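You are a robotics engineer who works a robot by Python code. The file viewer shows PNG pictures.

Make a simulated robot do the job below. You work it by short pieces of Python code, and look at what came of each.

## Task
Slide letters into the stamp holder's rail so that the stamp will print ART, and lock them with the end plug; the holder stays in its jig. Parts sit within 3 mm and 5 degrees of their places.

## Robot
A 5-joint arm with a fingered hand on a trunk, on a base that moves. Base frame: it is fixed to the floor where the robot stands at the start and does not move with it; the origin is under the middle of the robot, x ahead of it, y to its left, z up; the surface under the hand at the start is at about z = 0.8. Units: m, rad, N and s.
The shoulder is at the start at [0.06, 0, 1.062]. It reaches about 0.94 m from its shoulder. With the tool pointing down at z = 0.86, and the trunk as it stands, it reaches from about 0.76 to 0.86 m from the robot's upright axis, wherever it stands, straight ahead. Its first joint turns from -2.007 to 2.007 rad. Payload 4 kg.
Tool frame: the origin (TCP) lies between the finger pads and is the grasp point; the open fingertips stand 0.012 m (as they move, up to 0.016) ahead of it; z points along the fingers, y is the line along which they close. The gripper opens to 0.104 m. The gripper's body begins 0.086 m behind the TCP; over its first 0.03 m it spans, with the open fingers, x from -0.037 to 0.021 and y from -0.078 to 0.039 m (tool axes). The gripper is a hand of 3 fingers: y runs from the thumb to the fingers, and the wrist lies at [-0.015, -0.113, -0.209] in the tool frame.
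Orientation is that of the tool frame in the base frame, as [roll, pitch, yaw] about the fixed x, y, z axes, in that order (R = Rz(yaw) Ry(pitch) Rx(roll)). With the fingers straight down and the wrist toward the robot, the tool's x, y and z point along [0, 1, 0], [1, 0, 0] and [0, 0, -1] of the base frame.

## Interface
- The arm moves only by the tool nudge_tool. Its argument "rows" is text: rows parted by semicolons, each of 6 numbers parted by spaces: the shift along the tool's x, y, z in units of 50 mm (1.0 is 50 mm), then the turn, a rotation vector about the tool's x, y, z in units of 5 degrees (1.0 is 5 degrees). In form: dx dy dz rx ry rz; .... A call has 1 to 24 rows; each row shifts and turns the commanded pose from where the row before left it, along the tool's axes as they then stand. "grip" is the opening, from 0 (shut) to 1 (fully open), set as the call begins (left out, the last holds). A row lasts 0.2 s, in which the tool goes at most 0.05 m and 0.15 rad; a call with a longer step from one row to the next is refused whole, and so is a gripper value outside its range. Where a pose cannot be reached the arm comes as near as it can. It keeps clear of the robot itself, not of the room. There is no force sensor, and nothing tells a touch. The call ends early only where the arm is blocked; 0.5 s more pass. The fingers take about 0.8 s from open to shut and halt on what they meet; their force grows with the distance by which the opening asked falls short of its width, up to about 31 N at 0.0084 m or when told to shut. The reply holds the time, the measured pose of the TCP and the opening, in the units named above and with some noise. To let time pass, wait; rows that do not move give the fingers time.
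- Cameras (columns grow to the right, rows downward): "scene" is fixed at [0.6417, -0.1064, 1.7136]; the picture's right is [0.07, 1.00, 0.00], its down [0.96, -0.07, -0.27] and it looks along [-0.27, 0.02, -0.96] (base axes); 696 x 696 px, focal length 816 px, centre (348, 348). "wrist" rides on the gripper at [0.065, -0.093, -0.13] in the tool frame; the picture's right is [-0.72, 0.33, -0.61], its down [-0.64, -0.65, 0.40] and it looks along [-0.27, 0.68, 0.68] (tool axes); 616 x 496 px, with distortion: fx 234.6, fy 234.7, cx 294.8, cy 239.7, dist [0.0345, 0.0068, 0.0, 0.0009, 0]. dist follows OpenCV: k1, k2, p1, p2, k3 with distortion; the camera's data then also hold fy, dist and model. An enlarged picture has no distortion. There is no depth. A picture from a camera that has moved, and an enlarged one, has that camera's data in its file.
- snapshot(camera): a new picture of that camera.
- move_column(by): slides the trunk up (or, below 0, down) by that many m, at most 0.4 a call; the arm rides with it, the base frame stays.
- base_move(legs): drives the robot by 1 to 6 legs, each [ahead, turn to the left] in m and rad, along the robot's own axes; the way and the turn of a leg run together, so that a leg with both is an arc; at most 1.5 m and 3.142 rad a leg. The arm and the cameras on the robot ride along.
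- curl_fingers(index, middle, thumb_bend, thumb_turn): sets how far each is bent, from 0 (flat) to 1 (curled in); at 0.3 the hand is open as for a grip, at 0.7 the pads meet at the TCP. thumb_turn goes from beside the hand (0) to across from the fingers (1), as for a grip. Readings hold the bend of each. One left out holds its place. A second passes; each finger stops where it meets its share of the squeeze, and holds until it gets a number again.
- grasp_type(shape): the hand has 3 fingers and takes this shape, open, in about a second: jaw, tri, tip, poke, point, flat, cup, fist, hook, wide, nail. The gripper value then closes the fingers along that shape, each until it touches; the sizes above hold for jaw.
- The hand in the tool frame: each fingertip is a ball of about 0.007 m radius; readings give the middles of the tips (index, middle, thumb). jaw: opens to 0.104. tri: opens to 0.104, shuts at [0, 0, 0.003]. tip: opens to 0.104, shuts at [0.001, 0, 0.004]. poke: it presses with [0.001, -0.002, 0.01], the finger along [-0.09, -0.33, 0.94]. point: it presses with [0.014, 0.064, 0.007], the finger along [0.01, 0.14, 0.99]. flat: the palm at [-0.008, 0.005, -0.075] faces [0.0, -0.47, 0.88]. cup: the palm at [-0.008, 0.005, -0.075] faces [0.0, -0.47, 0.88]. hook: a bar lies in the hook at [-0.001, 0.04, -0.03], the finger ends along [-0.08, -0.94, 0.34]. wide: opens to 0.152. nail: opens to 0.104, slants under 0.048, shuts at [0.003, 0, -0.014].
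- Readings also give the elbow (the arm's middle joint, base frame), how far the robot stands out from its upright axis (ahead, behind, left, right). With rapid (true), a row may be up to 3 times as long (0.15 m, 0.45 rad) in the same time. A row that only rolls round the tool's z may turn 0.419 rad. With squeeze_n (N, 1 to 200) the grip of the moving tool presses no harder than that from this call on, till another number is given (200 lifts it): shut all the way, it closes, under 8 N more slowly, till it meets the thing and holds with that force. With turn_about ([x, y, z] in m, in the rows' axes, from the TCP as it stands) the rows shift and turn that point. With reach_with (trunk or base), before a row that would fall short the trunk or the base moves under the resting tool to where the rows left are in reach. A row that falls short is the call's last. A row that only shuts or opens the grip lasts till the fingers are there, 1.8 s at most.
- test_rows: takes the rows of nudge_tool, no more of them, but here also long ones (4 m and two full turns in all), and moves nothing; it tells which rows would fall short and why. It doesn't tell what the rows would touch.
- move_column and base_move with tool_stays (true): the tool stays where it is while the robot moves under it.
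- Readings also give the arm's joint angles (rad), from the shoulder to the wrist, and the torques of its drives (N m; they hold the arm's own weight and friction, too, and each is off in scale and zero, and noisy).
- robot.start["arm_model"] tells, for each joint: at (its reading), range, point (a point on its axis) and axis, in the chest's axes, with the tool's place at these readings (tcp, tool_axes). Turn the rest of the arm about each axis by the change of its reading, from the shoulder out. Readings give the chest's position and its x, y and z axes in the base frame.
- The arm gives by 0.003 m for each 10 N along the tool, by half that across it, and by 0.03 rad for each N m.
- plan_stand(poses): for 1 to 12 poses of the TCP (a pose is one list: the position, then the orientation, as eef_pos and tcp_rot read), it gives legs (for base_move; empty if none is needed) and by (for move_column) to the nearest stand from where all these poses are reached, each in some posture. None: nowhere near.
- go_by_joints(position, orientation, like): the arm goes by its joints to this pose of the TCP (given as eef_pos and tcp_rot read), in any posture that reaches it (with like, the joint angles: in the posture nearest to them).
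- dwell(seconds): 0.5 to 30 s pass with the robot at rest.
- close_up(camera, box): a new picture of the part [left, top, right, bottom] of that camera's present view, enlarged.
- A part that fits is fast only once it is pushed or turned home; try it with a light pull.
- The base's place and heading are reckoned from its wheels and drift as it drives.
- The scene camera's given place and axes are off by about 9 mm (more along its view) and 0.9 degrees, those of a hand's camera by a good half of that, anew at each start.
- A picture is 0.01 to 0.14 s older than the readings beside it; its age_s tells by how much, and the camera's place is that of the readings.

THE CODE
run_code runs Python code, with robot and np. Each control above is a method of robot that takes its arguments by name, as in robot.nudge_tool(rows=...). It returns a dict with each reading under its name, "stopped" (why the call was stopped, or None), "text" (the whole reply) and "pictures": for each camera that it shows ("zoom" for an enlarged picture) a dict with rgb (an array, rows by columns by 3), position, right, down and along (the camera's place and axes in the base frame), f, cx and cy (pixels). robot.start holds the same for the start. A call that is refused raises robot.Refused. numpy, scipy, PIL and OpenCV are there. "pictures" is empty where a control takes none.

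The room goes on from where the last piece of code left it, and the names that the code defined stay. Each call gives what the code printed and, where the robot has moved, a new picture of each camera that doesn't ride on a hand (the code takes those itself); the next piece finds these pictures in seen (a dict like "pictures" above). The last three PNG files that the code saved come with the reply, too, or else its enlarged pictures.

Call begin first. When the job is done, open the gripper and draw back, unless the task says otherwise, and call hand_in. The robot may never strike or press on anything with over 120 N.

Request:
begin()

```text
The code runs in /workdir/runs/start0.
time_s: 0.0
eef_pos: [0.5885, -0.3306, 1.0192]
tcp_rot: [-3.14, -0.008, 0.975]
gripper_width: 0.1035
shape: jaw
bend: [0.3, 0.3, 0.3, 0.97]
fingertips: [[0.0051, 0.0579, 0.0025], [-0.011, 0.0587, 0.0034], [0.0, -0.0595, 0.0021]]
joint angles: [0.585, 0.433, 0.0, 1.604, 0.0, 0.459, 0.012]
joint torques: [0.05, -16.05, 1.35, -8.62, 0.18, -1.24, 0.17]
elbow: [0.2076, -0.094, 1.3522]
trunk travel left (down, up): [-0.575, 0.415]
robot x, y, heading: [-0.0028, 0.0035, 0.001]
stands out: [0.651, 0.286, 0.326, 0.391]
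chest position: [0.0004, -0.0009, 1.0617]
chest axes: [[1.0, 0.0, 0.0], [0.0, 1.0, 0.0], [0.0, 0.0, 1.0]]
at 0 s; pictures: scene
```

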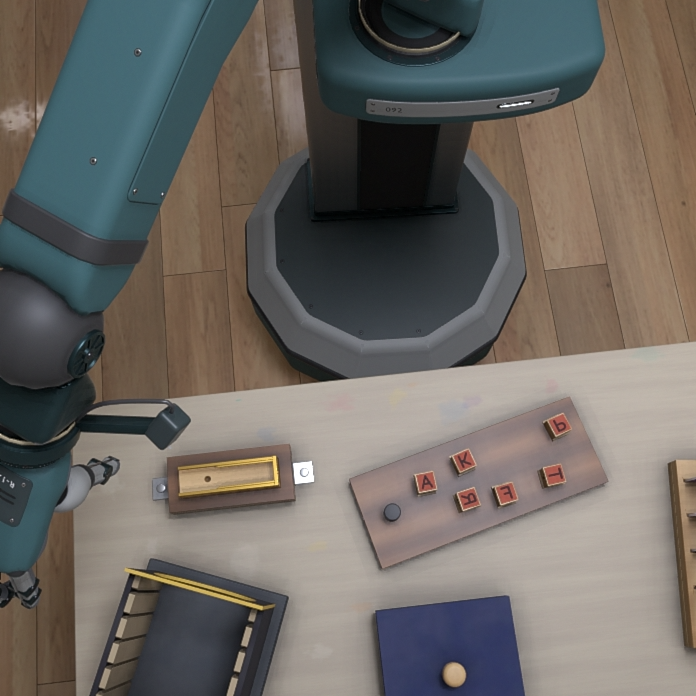

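```python
import numpy as np, json
from PIL import Image
print(robot.start.keys())
print(robot.start['arm_model'])
print({k:v for k,v in robot.start['pictures']['scene'].items() if k!='rgb'})
r=robot.close_up(camera='scene',box=[140,410,330,540]); Image.fromarray(r['pictures']['zoom']['rgb']).save('a.png')
print({k:v for k,v in r['pictures']['zoom'].items() if k!='rgb'}, r['text'])
r=robot.close_up(camera='scene',box=[370,400,590,550]); Image.fromarray(r['pictures']['zoom']['rgb']).save('b.png')
r=robot.snapshot(camera='wrist'); Image.fromarray(r['pictures']['wrist']['rgb']).save('c.png')
print({k:v for k,v in r['pictures']['wrist'].items() if k!='rgb'}, r['text'])
```

```text
dict_keys(['stopped', 'text', 'time_s', 'eef_pos', 'tcp_rot', 'gripper_width', 'shape', 'bend', 'fingertips', 'joint angles', 'joint torques', 'elbow', 'trunk travel left (down, up)', 'robot x, y, heading', 'stands out', 'chest position', 'chest axes', 'pictures', 'arm_model'])
{'at': [0.58486, 0.43232, 0.0, 1.60431, 0.0, 0.4592, 0.01222], 'range': [[-1.95477, 1.95477], [-0.31416, 2.70526], [0.0, 0.0], [0.03491, 2.56563], [0.0, 0.0], [-2.00713, 2.00713], [-3.00197, 3.00197]], 'point': [[0.06, 0.0, -0.0999], [0.06, 0.0, 0.0001], [0.0955, -0.0235, 0.0925], [0.2068, -0.0972, 0.2926], [0.3053, -0.1625, 0.275], [0.485, -0.2814, 0.1666], [0.5201, -0.3047, 0.1107]], 'axis': [[0.0, 0.0, -1.0], [0.5521, 0.8337, 0.0], [0.0, 0.0, 0.0], [0.5521, 0.8337, 0.0], [0.0, 0.0, 0.0], [0.5521, 0.8337, 0.0], [0.5018, -0.3323, -0.7986]], 'slides': [False, False, False, False, False, False, False], 'tcp': [0.5883, -0.3312, -0.0425], 'tool_axes': [[0.5602, 0.8283, 0.0074], [0.8283, -0.5602, 0.0], [0.0041, 0.0061, -1.0]]}
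{'position': array([ 0.6417, -0.1064,  1.7136]), 'right': array([0.0712, 0.9975, 0.    ]), 'down': array([ 0.9592, -0.0684, -0.2744]), 'along': array([-0.2737,  0.0195, -0.9616]), 'f': 815.7, 'cx': 348.0, 'cy': 348.0, 'age_s': 0.051}
{'position': array([ 0.6417, -0.1064,  1.7136]), 'right': array([0.0712, 0.9975, 0.    ]), 'down': array([ 0.9592, -0.0684, -0.2744]), 'along': array([-0.2737,  0.0195, -0.9616]), 'f': 2988.2, 'cx': 761.9, 'cy': -117.2, 'age_s': 0.051} 3.66 times; it has an f, cx and cy of its own
{'position': array([ 0.5463, -0.2261,  1.1503]), 'right': array([-0.1357, -0.7817,  0.6087]), 'down': array([-0.8981, -0.1623, -0.4086]), 'along': array([ 0.4183, -0.6022, -0.6801]), 'f': 234.6, 'cx': 294.8, 'cy': 239.7, 'fy': 234.7, 'dist': array([0.0345, 0.0068, 0.    , 0.0009, 0.    ]), 'model': 'radial', 'age_s': 0.052} taken
at 0 s; pictures: a.png, b.png, c.png
```

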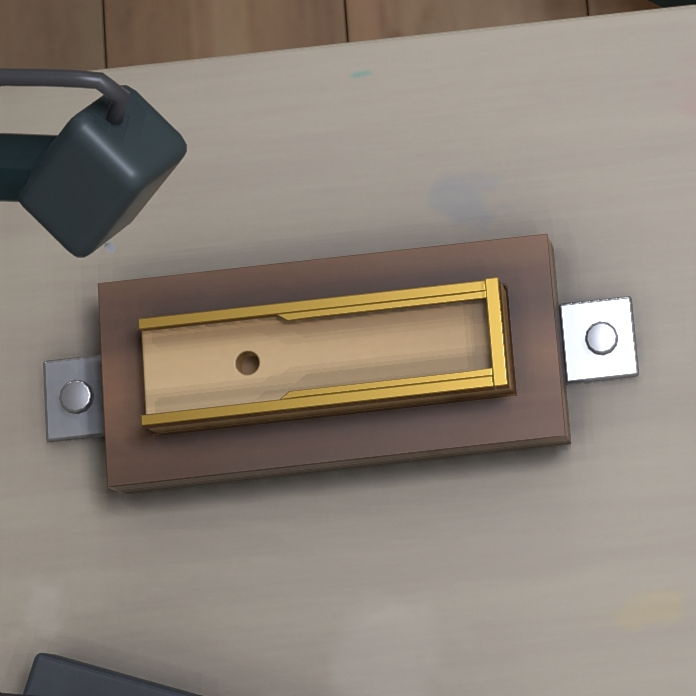

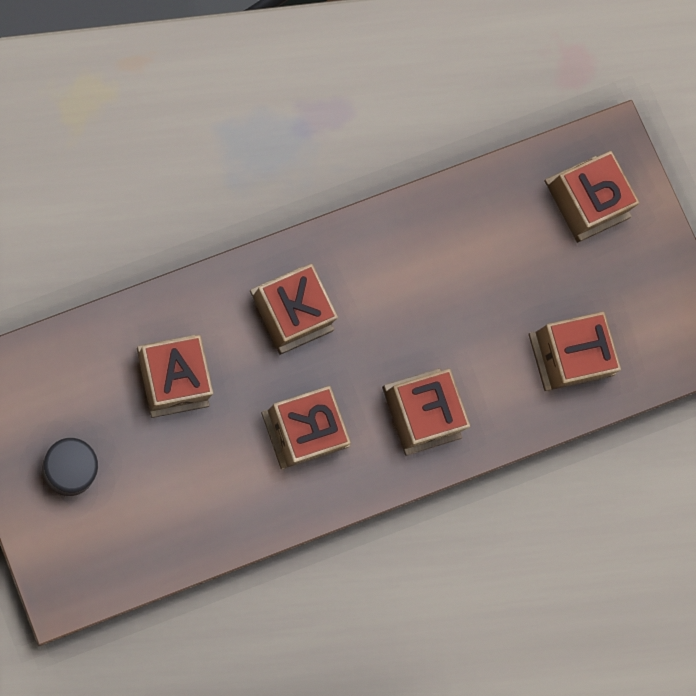

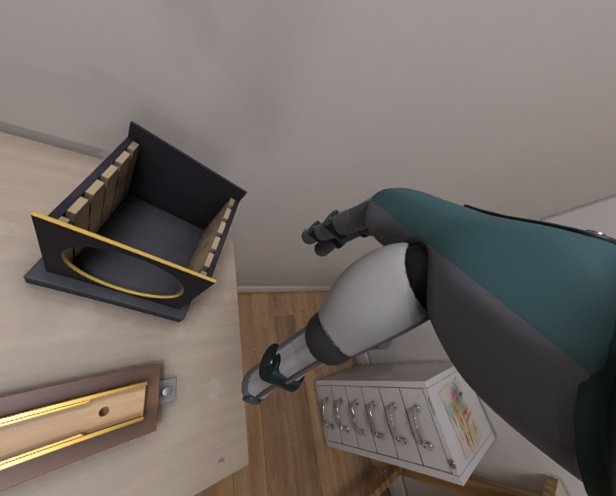

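```python
def zoom(cam,box,name=None):
    r=robot.close_up(camera=cam,box=box); p=r['pictures']['zoom']
    if name: Image.fromarray(p['rgb']).save(name)
    return p
zA=zoom('scene',[375,440,491,556],'a.png')
zB=zoom('scene',[440,420,580,540],'b.png')
zC=zoom('scene',[170,420,286,536],'c.png')
for z in (zA,zB,zC): print(z['f'],z['cx'],z['cy'],z['rgb'].shape)
```

```text
4894.5 -162.0 -552.0 (696, 696, 3)
4055.4 -457.4 -308.2 (696, 696, 3)
4894.5 1068.0 -432.0 (696, 696, 3)
at 0 s; pictures: a.png, b.png, c.png
```

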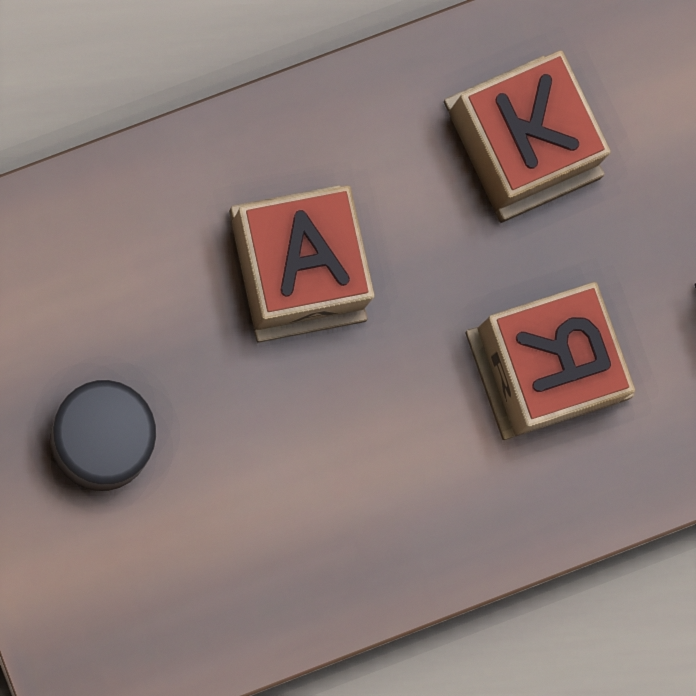

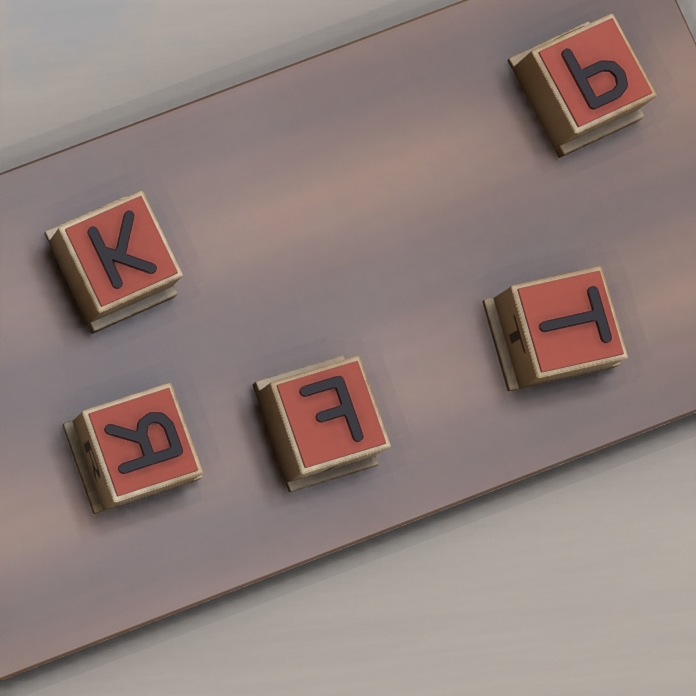

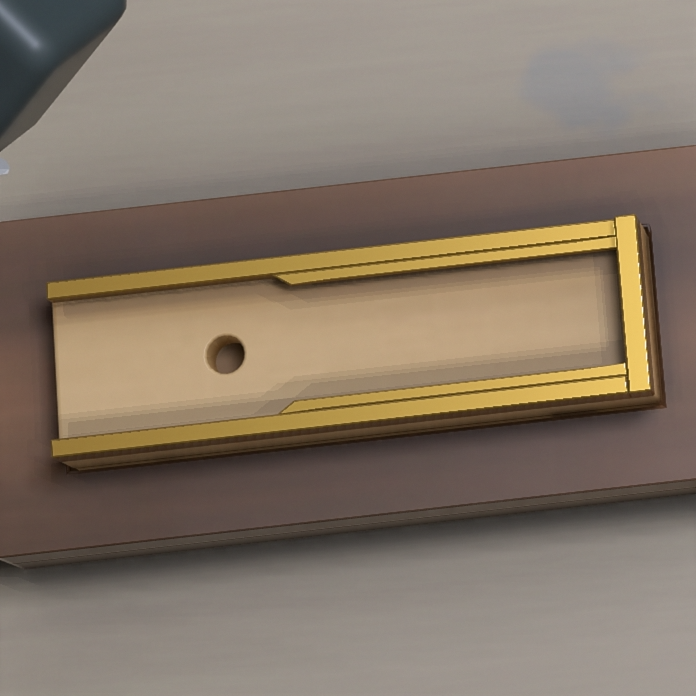

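```python
import time, datetime
from scipy.spatial.transform import Rotation as Rot
from scipy.optimize import least_squares
np.set_printoptions(precision=4,suppress=True,linewidth=160)
AM=robot.start['arm_model']
q0=np.array(AM['at']);PT=np.array(AM['point']);AX=np.array(AM['axis']);RNG=np.array(AM['range'])
T0=np.eye(4);T0[:3,:3]=np.array(AM['tool_axes']).T;T0[:3,3]=AM['tcp']
U,_,Vt=np.linalg.svd(T0[:3,:3]);T0[:3,:3]=U@Vt
def fk_chest(q):
    T=np.eye(4)
    for i in (0,1,3,5,6):
        a=AX[i]/np.linalg.norm(AX[i]);R=Rot.from_rotvec(a*(q[i]-q0[i])).as_matrix()
        M=np.eye(4);M[:3,:3]=R;M[:3,3]=PT[i]-R@PT[i];T=T@M
    return T@T0
print(T0, Rot.from_euler('xyz',robot.start['tcp_rot']).as_matrix())
print('roll axis in tool',T0[:3,:3].T@AX[6], 'pts in tool',T0[:3,:3].T@(PT[6]-T0[:3,3]),T0[:3,:3].T@(PT[5]-T0[:3,3]))
# reach map with tool down
Rd=np.array([[0,1,0],[1,0,0],[0,0,-1.]])
def ik_chest(p,R,qi=None,wr=0.3):
    idx=[0,1,3,5,6]
    def f(v):
        q=np.zeros(7);q[idx]=v;T=fk_chest(q)
        return np.r_[T[:3,3]-p,wr*Rot.from_matrix(R.T@T[:3,:3]).as_rotvec()]
    qi=q0 if qi is None else qi
    s=least_squares(f,np.clip(qi[idx],RNG[idx,0]+1e-3,RNG[idx,1]-1e-3),bounds=(RNG[idx,0],RNG[idx,1]))
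    q=np.zeros(7);q[idx]=s.x
    return q,s.fun
for dz in (-0.5,-0.4,-0.3,-0.24,-0.15,-0.05,0.05):
    out=[]
    for x in np.arange(0.3,0.95,0.05):
        q,e=ik_chest(np.array([x,0,dz]),Rd)
        if np.linalg.norm(e)<0.004: out.append(round(float(x),2))
    print(dz,out)
def ray(p,uv):
    d=np.array(p['along'])+np.array(p['right'])*(uv[0]-p['cx'])/p['f']+np.array(p['down'])*(uv[1]-p['cy'])/p['f']
    return d/np.linalg.norm(d)
def onz(p,uv,z):
    d=ray(p,uv);o=np.array(p['position']);return o+d*(z-o[2])/d[2]
S=robot.start['pictures']['scene']
for n,uv,z in [('edge1',(170,398),.8),('edge2',(690,343),.8),('edgeL',(75,600),.8),('hole',(207,479),.82),('end',(273,471),.82),('A',(426,482),.825),('R',(468,499),.825),('T',(554,475),.825),('plug',(392,512),.825),('rack',(670,462),.81),('box',(377,611),.85),('cage',(273,607),.88)]:
    print(n,onz(S,uv,z))
```

```text
[[ 0.5602  0.8283  0.0041  0.5883]
 [ 0.8283 -0.5602  0.0061 -0.3312]
 [ 0.0074 -0.     -1.     -0.0425]
 [ 0.      0.      0.      1.    ]] [[ 0.5612  0.8277  0.0032]
 [ 0.8277 -0.5612  0.0075]
 [ 0.008  -0.0016 -1.    ]]
roll axis in tool [-0.      0.6018  0.7986] pts in tool [-0.0151 -0.0713 -0.1533] [-0.0151 -0.1135 -0.2092]
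-0.5 [0.7, 0.75, 0.8]
-0.4 [0.7, 0.75, 0.8]
-0.3 [0.7, 0.75, 0.8, 0.85]
-0.24 [0.7, 0.75, 0.8, 0.85]
-0.15 [0.7, 0.75, 0.8, 0.85]
-0.05 [0.7, 0.75, 0.8, 0.85]
0.05 [0.7, 0.75, 0.8]
edge1 [ 0.4265 -0.2954  0.8   ]
edge2 [0.404  0.3106 0.8   ]
edgeL [ 0.6407 -0.3993  0.8   ]
hole [ 0.5244 -0.252   0.82  ]
end [ 0.5209 -0.1799  0.82  ]
A [ 0.5452 -0.0149  0.825 ]
R [0.5665 0.0284 0.825 ]
T [0.5476 0.1243 0.825 ]
plug [ 0.5744 -0.0544  0.825 ]
rack [0.5409 0.2584 0.81  ]
box [ 0.673  -0.0793  0.85  ]
cage [ 0.661  -0.1811  0.88  ]
at 0 s; pictures: none, as the robot has not moved
```

```python
for dz in (-0.6,-0.5,-0.4,-0.3,-0.24,-0.15,-0.05,0.05):
    out=[]
    for x in np.arange(0.2,0.95,0.05):
        q,e=ik_chest(np.array([x,0.0151,dz]),Rd)
        if np.linalg.norm(e)<0.002: out.append(round(float(x),2))
    print(dz,out)
for x in (0.45,0.55,0.65,0.75): print(x, ik_chest(np.array([x,0.0151,-0.24]),Rd))
def show(r,keys=('time_s','eef_pos','tcp_rot','gripper_width','stopped')):
    print({k:r.get(k) for k in keys})
def snap(cam,name=None):
    p=robot.snapshot(camera=cam)['pictures'][cam]
    if name: Image.fromarray(p['rgb']).save(name)
    return p
ims=[]
for sh in ('jaw','tri','tip','nail'):
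    r=robot.grasp_type(shape=sh)
    for g in (0.35,0.19):
        r=robot.nudge_tool(rows='0 0 0 0 0 0',grip=g)
        print(sh,g,r['gripper_width'],r['bend'],r['fingertips'])
    ims.append(zoom('wrist',[220,180,400,360])['rgb'])
Image.fromarray(np.vstack([np.hstack(ims[:2]),np.hstack(ims[2:])])).save('a.png')
print(r['text'])
```

```text
-0.6 [0.2, 0.25, 0.3, 0.35, 0.4, 0.45, 0.5, 0.55, 0.6, 0.65, 0.7, 0.75]
-0.5 [0.2, 0.25, 0.3, 0.35, 0.4, 0.45, 0.5, 0.55, 0.6, 0.65, 0.7, 0.75, 0.8]
-0.4 [0.4, 0.45, 0.5, 0.55, 0.6, 0.65, 0.7, 0.75, 0.8]
-0.3 [0.45, 0.5, 0.55, 0.6, 0.65, 0.7, 0.75, 0.8, 0.85]
-0.24 [0.45, 0.5, 0.55, 0.6, 0.65, 0.7, 0.75, 0.8, 0.85]
-0.15 [0.45, 0.5, 0.55, 0.6, 0.65, 0.7, 0.75, 0.8, 0.85]
-0.05 [0.45, 0.5, 0.55, 0.6, 0.65, 0.7, 0.75, 0.8, 0.85]
0.05 [0.5, 0.55, 0.6, 0.65, 0.7, 0.75, 0.8]
0.45 (array([-0.    ,  0.3609,  0.    ,  2.537 ,  0.    , -0.402 , -0.    ]), array([ 0.,  0., -0.,  0., -0.,  0.]))
0.55 (array([-0.    ,  0.5099,  0.    ,  2.2128,  0.    , -0.2269, -0.    ]), array([-0., -0.,  0., -0.,  0., -0.]))
0.65 (array([-0.    ,  0.685 ,  0.    ,  1.8497,  0.    , -0.0388, -0.    ]), array([-0., -0.,  0.,  0.,  0., -0.]))
0.75 (array([-0.    ,  0.9029,  0.    ,  1.4083,  0.    ,  0.1846, -0.    ]), array([-0., -0.,  0., -0.,  0., -0.]))
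jaw 0.35 0.0314 [0.57, 0.57, 0.59, 1.0] [[0.0065, 0.0224, 0.0039], [-0.0105, 0.0241, 0.0044], [0.0001, -0.0236, 0.0031]]
jaw 0.19 0.0191 [0.68, 0.65, 0.64, 1.0] [[0.0063, 0.0126, 0.0032], [-0.0115, 0.0148, 0.0027], [0.0016, -0.0101, 0.0006]]
tri 0.35 0.0338 [0.56, 0.56, 0.57, 1.0] [[0.0088, 0.0247, 0.0038], [-0.0094, 0.0254, 0.0042], [0.0, -0.025, 0.0034]]
tri 0.19 0.0207 [0.63, 0.62, 0.62, 1.0] [[0.0084, 0.0166, 0.0035], [-0.0088, 0.0169, 0.0036], [-0.0002, -0.0165, 0.0031]]
tip 0.35 0.0365 [0.56, 0.93, 0.55, 1.0] [[0.0002, 0.0242, 0.0043], [-0.0086, -0.0035, -0.047], [-0.0003, -0.025, 0.003]]
tip 0.19 0.0175 [0.69, 0.93, 0.64, 1.0] [[0.0009, 0.011, 0.0036], [-0.009, -0.0036, -0.0481], [0.0017, -0.0119, 0.0019]]
nail 0.35 0.0356 [0.67, 0.93, 0.46, 1.0] [[0.0015, 0.0249, -0.0135], [-0.008, -0.0044, -0.0474], [-0.0002, -0.0262, -0.0148]]
nail 0.19 0.0202 [0.72, 0.93, 0.5, 1.0] [[0.0026, 0.0173, -0.0143], [-0.008, -0.0044, -0.0474], [0.0015, -0.0179, -0.0144]]
time_s: 16.1
eef_pos: [0.5886, -0.3305, 1.0192]
tcp_rot: [-3.14, -0.008, 0.975]
gripper_width: 0.0202
shape: nail
bend: [0.72, 0.93, 0.5, 1.0]
fingertips: [[0.0026, 0.0173, -0.0143], [-0.008, -0.0044, -0.0474], [0.0015, -0.0179, -0.0144]]
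joint angles: [0.585, 0.433, 0.0, 1.604, 0.0, 0.459, 0.012]
joint torques: [0.1, -16.4, 0.62, -8.59, 0.09, -1.28, 0.21]
elbow: [0.2076, -0.094, 1.3522]
joints allow a turn about the tool's z of: [0.0, 0.0]
trunk travel left (down, up): [-0.575, 0.415]
robot x, y, heading: [-0.0028, 0.0035, 0.001]
stands out: [0.643, 0.286, 0.326, 0.374]
chest position: [0.0004, -0.0009, 1.0617]
chest axes: [[1.0, 0.0, 0.0], [0.0, 1.0, 0.0], [0.0, 0.0, 1.0]]
at 16 s; pictures: scene, a.png
```

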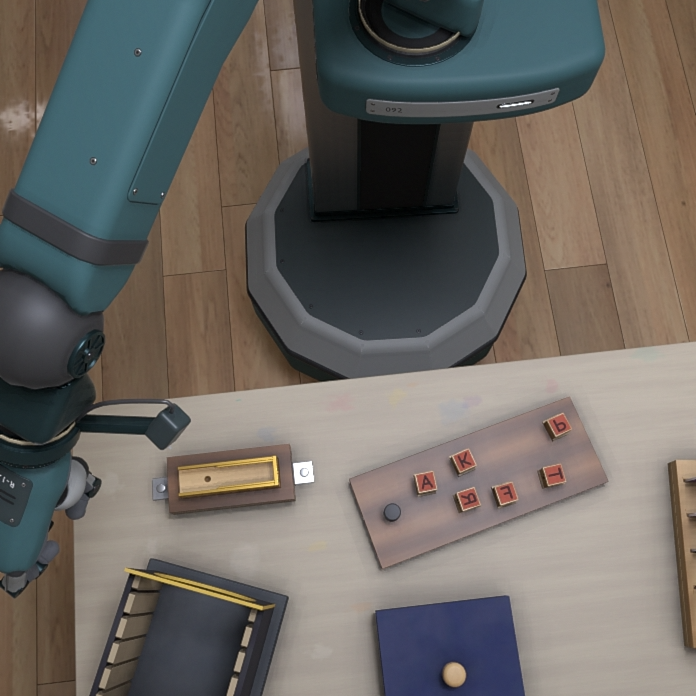

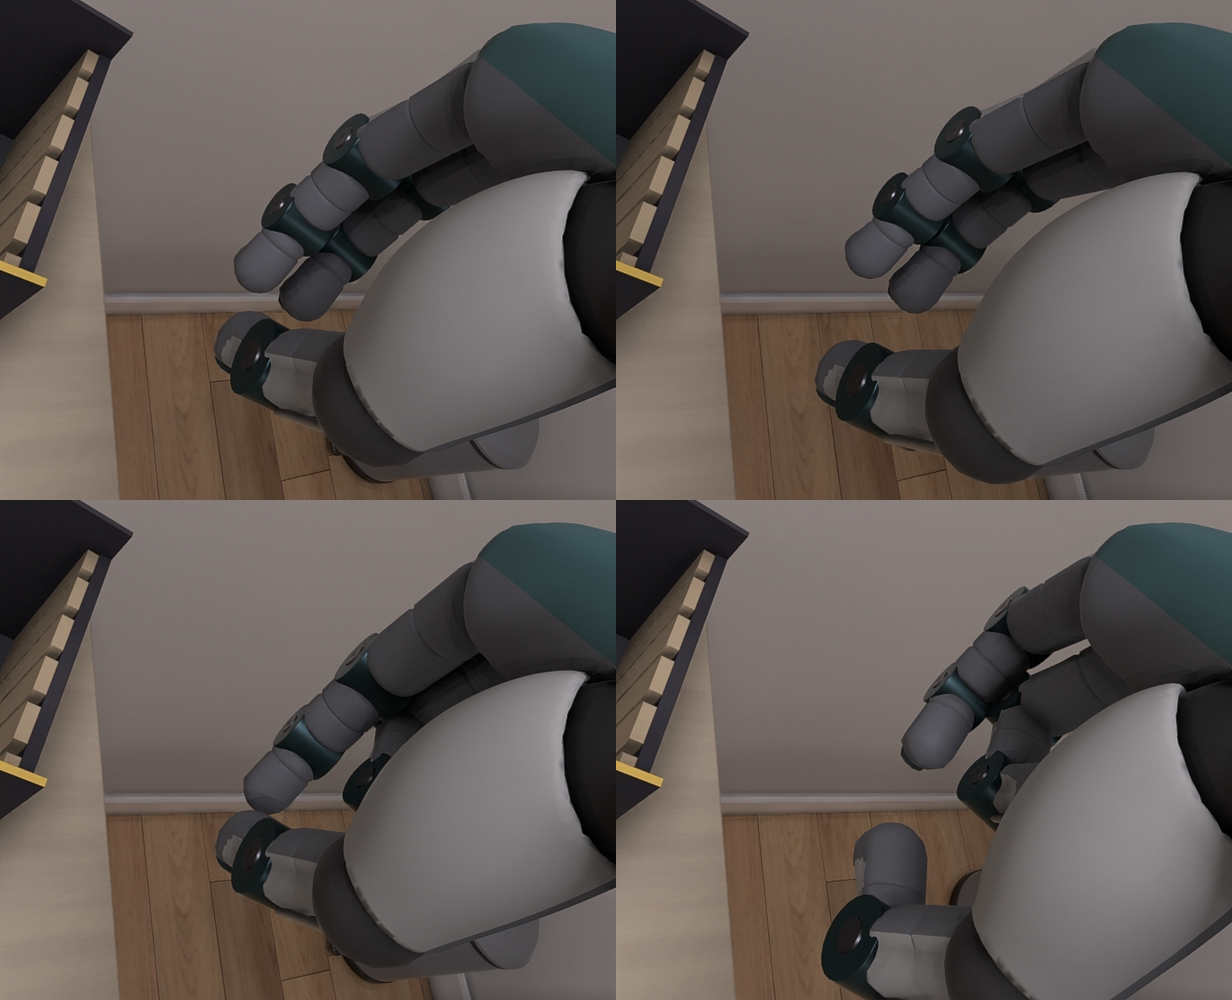

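```python
import cv2
LAST={}
def upd(r):
    for k,v in r.items():
        if k not in('pictures',): LAST[k]=v
    return r
def Tof(r=None):
    r=LAST if r is None else r
    T=np.eye(4);T[:3,:3]=Rot.from_euler('xyz',r['tcp_rot']).as_matrix();T[:3,3]=r['eef_pos'];return T
def Tchest(r=None):
    r=LAST if r is None else r
    T=np.eye(4);A=np.array(r['chest axes']).T
    h=r['robot x, y, heading'][2]
    T[:3,:3]=Rot.from_euler('z',np.arctan2(A[1,0],A[0,0])).as_matrix();T[:3,3]=r['chest position'];return T
def Rdown(psi): return Rot.from_euler('z',psi).as_matrix()@Rd
def psi_for(p,Tc=None):
    Tc=Tchest() if Tc is None else Tc
    s=(Tc@np.array([0.06,0,0,1]))[:2];d=np.array(p[:2])-s
    return np.arctan2(d[1],d[0])-np.arcsin(0.0151/np.linalg.norm(d))
def Tdown(p):
    T=np.eye(4);T[:3,:3]=Rdown(psi_for(p));T[:3,3]=p;return T
def yaw_of(T): return np.arctan2(T[1,1],T[0,1])
def rows_from(Ts,Tstart):
    out=[];P=Tstart
    for T in Ts:
        D=np.linalg.inv(P)@T
        out.append(' '.join('%.5f'%v for v in np.r_[D[:3,3]/0.05,np.degrees(Rot.from_matrix(D[:3,:3]).as_rotvec())/5]));P=T
    return '; '.join(out)
def rd():
    return upd(robot.dwell(seconds=0.5))
r=upd(robot.grasp_type(shape='tri'))
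r=robot.snapshot(camera='wrist');print(r.keys())
W0=r['pictures']['wrist']
T=Tof();p0=T[:3,3].copy();p1=np.array([0.52,-0.22,1.0])
Ts=[Tdown(p0+(p1-p0)*s) for s in np.linspace(0,1,7)[1:]]
print(robot.test_rows(rows=rows_from(Ts,T))['text'])
r=upd(robot.nudge_tool(rows=rows_from(Ts,T)));print(r['text']);print(Ts[-1],Tof())
w=snap('wrist','a.png')
```

```text
dict_keys(['stopped', 'text', 'taken', 'pictures'])
every row is in reach
fingertips at the last pose, as now bent (base frame): [[0.573, -0.239, 0.996], [0.566, -0.255, 0.996], [0.468, -0.193, 0.998]]
time_s: 18.8
eef_pos: [0.5203, -0.222, 1.001]
tcp_rot: [3.14, 0.002, 1.094]
gripper_width: 0.1032
shape: tri
bend: [0.31, 0.3, 0.3, 0.97]
fingertips: [[0.0078, 0.0569, 0.0045], [-0.0087, 0.0599, 0.0038], [0.0003, -0.0587, 0.0019]]
joint angles: [0.478, 0.155, 0.0, 2.056, 0.0, 0.283, -0.002]
joint torques: [-0.75, -10.58, 1.21, -8.62, 0.24, -1.23, 0.21]
elbow: [0.1409, -0.0426, 1.3909]
joints allow a turn about the tool's z of: [0.0, 0.0]
trunk travel left (down, up): [-0.575, 0.415]
robot x, y, heading: [-0.0028, 0.0035, 0.001]
stands out: [0.587, 0.286, 0.326, 0.326]
chest position: [0.0005, -0.001, 1.0617]
chest axes: [[1.0, 0.0, -0.0001], [0.0, 1.0, 0.0001], [0.0001, -0.0001, 1.0]]
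[[ 0.4569  0.8895  0.      0.52  ]
 [ 0.8895 -0.4569  0.     -0.22  ]
 [ 0.      0.     -1.      1.    ]
 [ 0.      0.      0.      1.    ]] [[ 0.4589  0.8885  0.0005  0.5203]
 [ 0.8885 -0.4589 -0.0025 -0.222 ]
 [-0.002   0.0016 -1.      1.001 ]
 [ 0.      0.      0.      1.    ]]
at 19 s; pictures: scene, a.png
```

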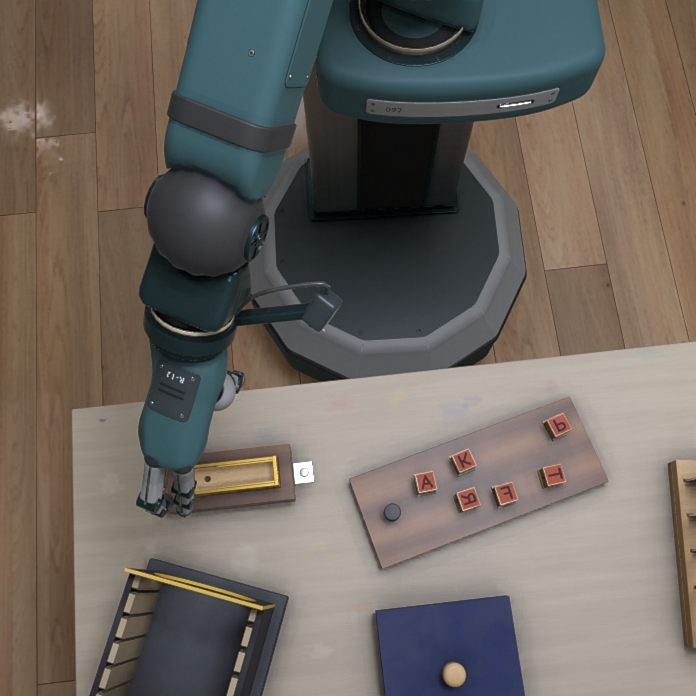

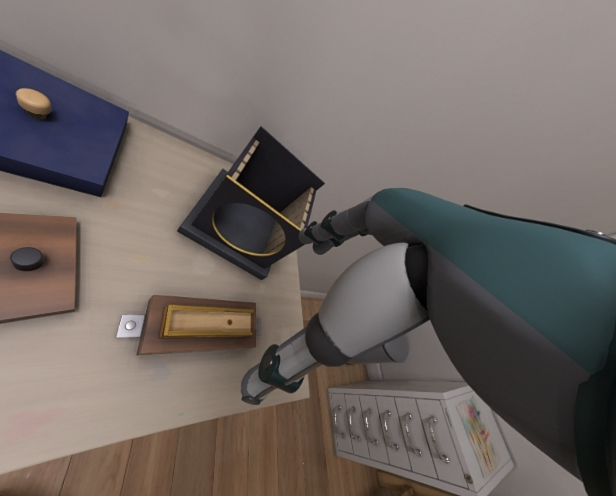

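```python
def ray(p,uv):
    if 'dist' in p and p.get('dist') is not None and np.any(np.array(p['dist'])!=0):
        K=np.array([[p['f'],0,p['cx']],[0,p.get('fy',p['f']),p['cy']],[0,0,1]])
        xy=cv2.undistortPoints(np.array([[uv]],float),K,np.array(p['dist']))[0,0]
    else: xy=((uv[0]-p['cx'])/p['f'],(uv[1]-p['cy'])/p.get('fy',p['f']))
    d=np.array(p['along'])+np.array(p['right'])*xy[0]+np.array(p['down'])*xy[1]
    return d/np.linalg.norm(d)
def tri(obs):
    A=np.zeros((3,3));b=np.zeros(3)
    for p,uv in obs:
        d=ray(p,uv);M=np.eye(3)-np.outer(d,d);A+=M;b+=M@np.array(p['position'])
    X=np.linalg.solve(A,b)
    return X,[round(float(np.linalg.norm(np.cross(X-np.array(p['position']),ray(p,uv)))),4) for p,uv in obs]
def proj(p,X):
    d=np.array(X)-np.array(p['position']);x=d@np.array(p['right'])/(d@np.array(p['along']));y=d@np.array(p['down'])/(d@np.array(p['along']))
    if p.get('dist') is not None:
        k1,k2,p1,p2,k3=p['dist'];r2=x*x+y*y;s=1+k1*r2+k2*r2*r2+k3*r2**3
        x,y=x*s+2*p1*x*y+p2*(r2+2*x*x),y*s+p1*(r2+2*y*y)+2*p2*x*y
    return np.array([p['cx']+p['f']*x,p['cy']+p.get('fy',p['f'])*y])
print('cage1',tri([(S,(274,607)),(w,(227,177)),(W0,(32,215))]))
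print('cage2',tri([(S,(126,569)),(W0,(216,281))]))
print('hole',tri([(S,(207.5,479)),(w,(229.5,322)),(W0,(104,411))]))
print('plug',tri([(S,(392,512)),(w,(26,257))]))
print('knob',tri([(S,(454,674)),(w,(34,98))]))
print('box',tri([(S,(377,611)),(w,(101,186))]))
print('table corner',tri([(S,(72,409)),(w,(310,399)),(W0,(248,465))]))
```

```text
cage1 (array([ 0.6582, -0.1823,  0.9329]), [0.007, 0.0056, 0.0021])
cage2 (array([ 0.6166, -0.3108,  0.931 ]), [0.0, 0.0])
hole (array([ 0.5247, -0.2498,  0.8326]), [0.0015, 0.0006, 0.0012])
plug (array([ 0.5738, -0.0542,  0.8142]), [0.0005, 0.0005])
knob (array([ 0.7387, -0.0073,  0.8403]), [0.0002, 0.0002])
box (array([ 0.6744, -0.0789,  0.8144]), [0.0006, 0.0006])
table corner (array([ 0.4303, -0.4072,  0.7979]), [0.0008, 0.0006, 0.0009])
at 19 s; pictures: none, as the robot has not moved
```

```python
def goto(Tt,step=0.03,grip=None,corr=0,**kw):
    T=Tof();n=max(1,int(np.ceil(np.linalg.norm(Tt[:3,3]-T[:3,3])/step)),int(np.ceil(Rot.from_matrix(T[:3,:3].T@Tt[:3,:3]).magnitude()/0.1)))
    # path: straight line, orientation interpolated relative to the tool-down frame so that it stays reachable
    D0=Rot.from_matrix(Tdown(T[:3,3])[:3,:3].T@T[:3,:3]).as_rotvec();D1=Rot.from_matrix(Tdown(Tt[:3,3])[:3,:3].T@Tt[:3,:3]).as_rotvec()
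    Ts=[]
    for s in np.linspace(0,1,n+1)[1:]:
        M=Tdown(T[:3,3]+(Tt[:3,3]-T[:3,3])*s);M[:3,:3]=M[:3,:3]@Rot.from_rotvec(D0+(D1-D0)*s).as_matrix();Ts.append(M)
    if grip is not None: kw['grip']=grip
    P=T
    for i in range(0,len(Ts),24):
        r=upd(robot.nudge_tool(rows=rows_from(Ts[i:i+24],P),**kw));P=Ts[min(i+23,len(Ts)-1)]
        if r['stopped']: print('STOPPED',r['stopped']);break
    return r
def err(Tt):
    T=Tof();return np.round((T[:3,3]-Tt[:3,3])*1000,1),np.round(np.degrees(Rot.from_matrix(T[:3,:3]@Tt[:3,:3].T).as_rotvec()),2)
VIEWS={}
def view(name,targets,half=0.07,save=True):
    rd();w=snap('wrist');out={'full':w,'T':Tof(),'q':np.array(LAST['joint angles']),'z':[]}
    for X in targets:
        c=proj(w,X);d=np.linalg.norm(np.array(X)-w['position']);h=max(42,half/d*235)
        b=[c[0]-h*1.242,c[1]-h,c[0]+h*1.242,c[1]+h]
        b=[int(round(v)) for v in (max(0,b[0]),max(0,b[1]),min(616,b[2]),min(496,b[3]))]
        out['z'].append(zoom('wrist',b))
    VIEWS[name]=out;return out
Tt=Tdown([0.52,-0.22,0.90]);goto(Tt,grip=0.4);print(err(Tt))
v=view('h1',[[0.523,-0.225,0.835]],half=0.05)
Image.fromarray(v['full']['rgb']).save('a.png');Image.fromarray(v['z'][0]['rgb']).save('b.png')
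print({k:x for k,x in v['z'][0].items() if k!='rgb'},v['z'][0]['rgb'].shape)
```

```text
(array([0.3, 2.5, 3. ]), array([ 0.17, -0.05, -0.08]))
{'position': array([ 0.466 , -0.1171,  1.0332]), 'right': array([-0.0392, -0.7894,  0.6128]), 'down': array([-0.8733, -0.2709, -0.4049]), 'along': array([ 0.4856, -0.5509, -0.6787]), 'f': 1152.8, 'cx': 506.8, 'cy': -60.6, 'age_s': 0.046} (500, 616, 3)
at 21 s; pictures: scene, a.png, b.png
```

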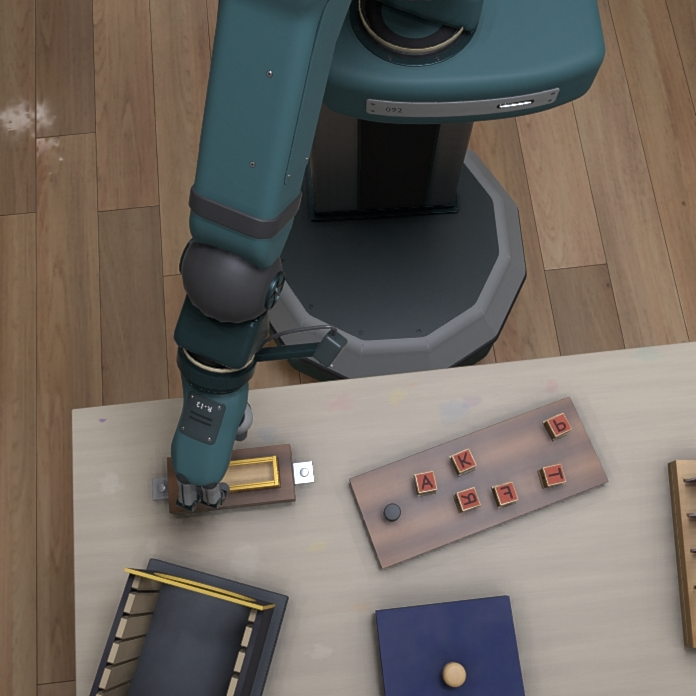

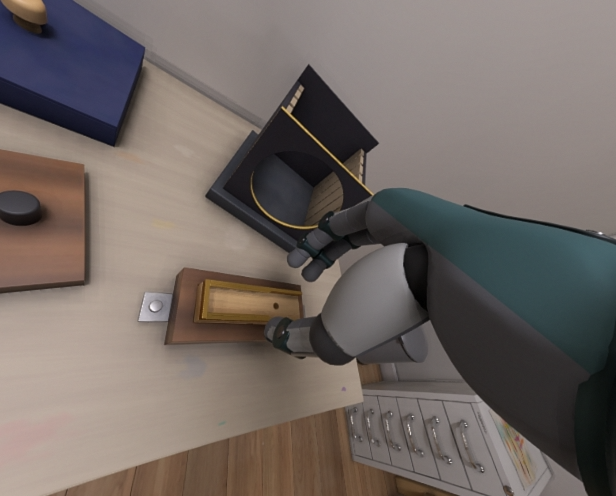

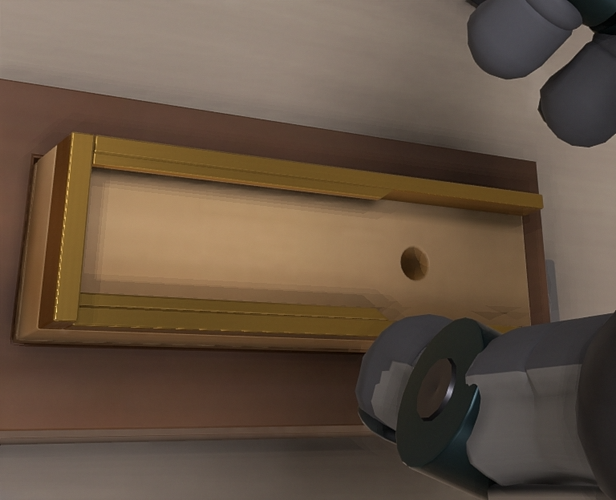

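```python
print(err(Tt))
for i in range(3): rd();print(err(Tt),LAST['joint angles'],LAST['chest position'])
Tt=Tdown([0.50,-0.30,0.885]);goto(Tt);print(err(Tt))
v=view('h2',[[0.523,-0.225,0.835]],half=0.05);print(err(Tt));Image.fromarray(v['z'][0]['rgb']).save('a.png')
Tt=Tdown([0.56,-0.20,0.885]);goto(Tt);print(err(Tt))
v=view('h3',[[0.523,-0.225,0.835]],half=0.05);print(err(Tt));Image.fromarray(v['z'][0]['rgb']).save('b.png')
Tt=Tdown([0.55,-0.09,0.87]);goto(Tt);print(err(Tt))
v=view('p1',[[0.574,-0.054,0.81],[0.55,0.0,0.82]],half=0.035);print(err(Tt));Image.fromarray(np.hstack([z['rgb'][:480] for z in v['z']])).save('c.png')
```

```text
(array([0.5, 2. , 3. ]), array([ 0.17, -0.05, -0.08]))
(array([0.5, 2. , 3.1]), array([ 0.17, -0.05, -0.08])) [0.471, 0.34, 0.0, 2.143, 0.0, 0.014, 0.003] [0.0004, -0.0009, 1.0617]
(array([0.5, 2. , 3.1]), array([ 0.17, -0.05, -0.08])) [0.471, 0.34, 0.0, 2.143, 0.0, 0.014, 0.003] [0.0004, -0.0009, 1.0617]
(array([0.5, 2. , 3.1]), array([ 0.17, -0.05, -0.08])) [0.471, 0.34, 0.0, 2.143, 0.0, 0.014, 0.003] [0.0004, -0.0009, 1.0617]
(array([-0.4, -1.5, -2.9]), array([-0.27,  0.01,  0.06]))
(array([-0.6, -1.8, -2.8]), array([-0.37,  0.08,  0.06]))
(array([-0.6,  0.7, -1.6]), array([0.04, 0.08, 0.09]))
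(array([ 0. ,  2.2, -1. ]), array([0.01, 0.16, 0.09]))
(array([-0.8, -2.1,  1.6]), array([-0.2 , -0.11,  0.09]))
(array([-0.4, -0.5,  0.9]), array([-0.08, -0.08,  0.09]))
at 27 s; pictures: scene, a.png, b.png, c.png
```

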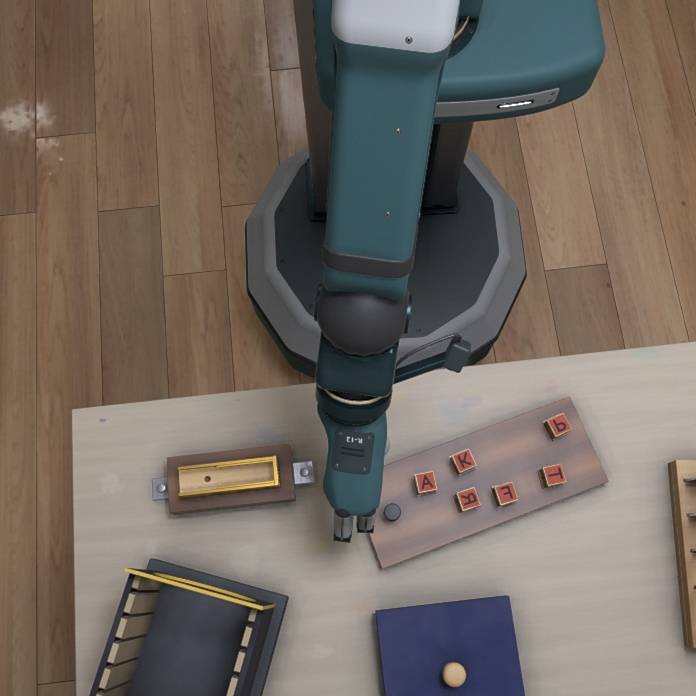

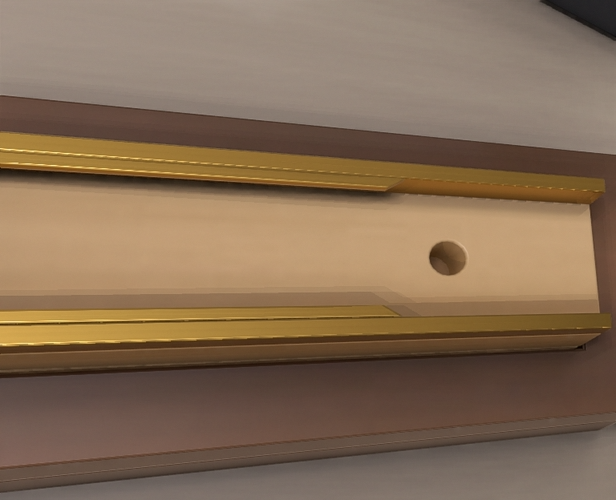

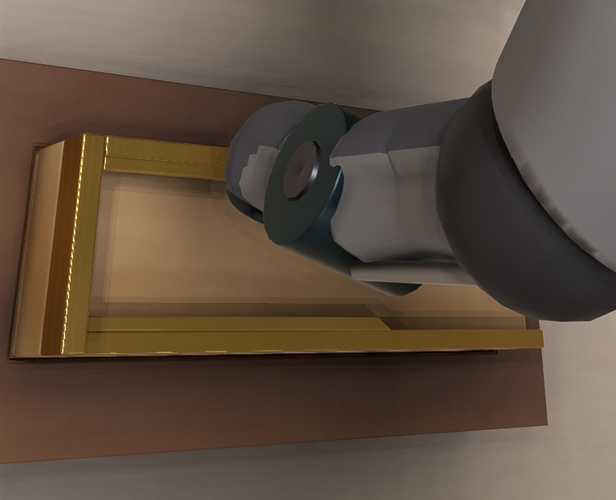

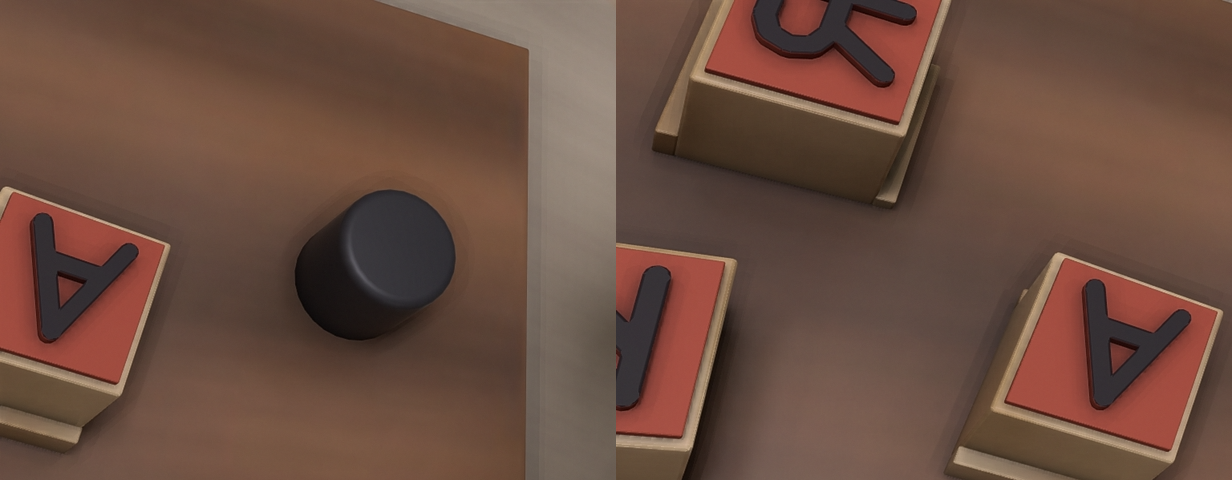

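```python
Tt=Tdown([0.49,-0.07,0.87]);goto(Tt)
v=view('l1',[[0.574,-0.054,0.81],[0.545,-0.015,0.815],[0.566,0.028,0.815]],half=0.02);print(err(Tt));Image.fromarray(np.hstack([z['rgb'][:490] for z in v['z']])).save('a.png')
Tt=Tdown([0.56,0.035,0.875]);goto(Tt)
v=view('l2',[[0.545,-0.015,0.815],[0.566,0.028,0.815],[0.548,0.124,0.815]],half=0.02);print(err(Tt));Image.fromarray(np.hstack([z['rgb'][:490] for z in v['z']])).save('b.png')
Tt=Tdown([0.50,0.10,0.875]);goto(Tt)
v=view('l3',[[0.545,-0.015,0.815],[0.566,0.028,0.815],[0.548,0.124,0.815]],half=0.02);print(err(Tt));Image.fromarray(np.hstack([z['rgb'][:490] for z in v['z']])).save('c.png')
```

```text
(array([ 0. , -0.1, -1.9]), array([ 0.08, -0.17, -0.32]))
(array([-1.2,  0.9, -0.2]), array([-0.18,  0.08,  0.1 ]))
(array([ 0.4,  0.2, -1.8]), array([ 0.1 , -0.19, -0.1 ]))
at 32 s; pictures: scene, a.png, b.png, c.png
```

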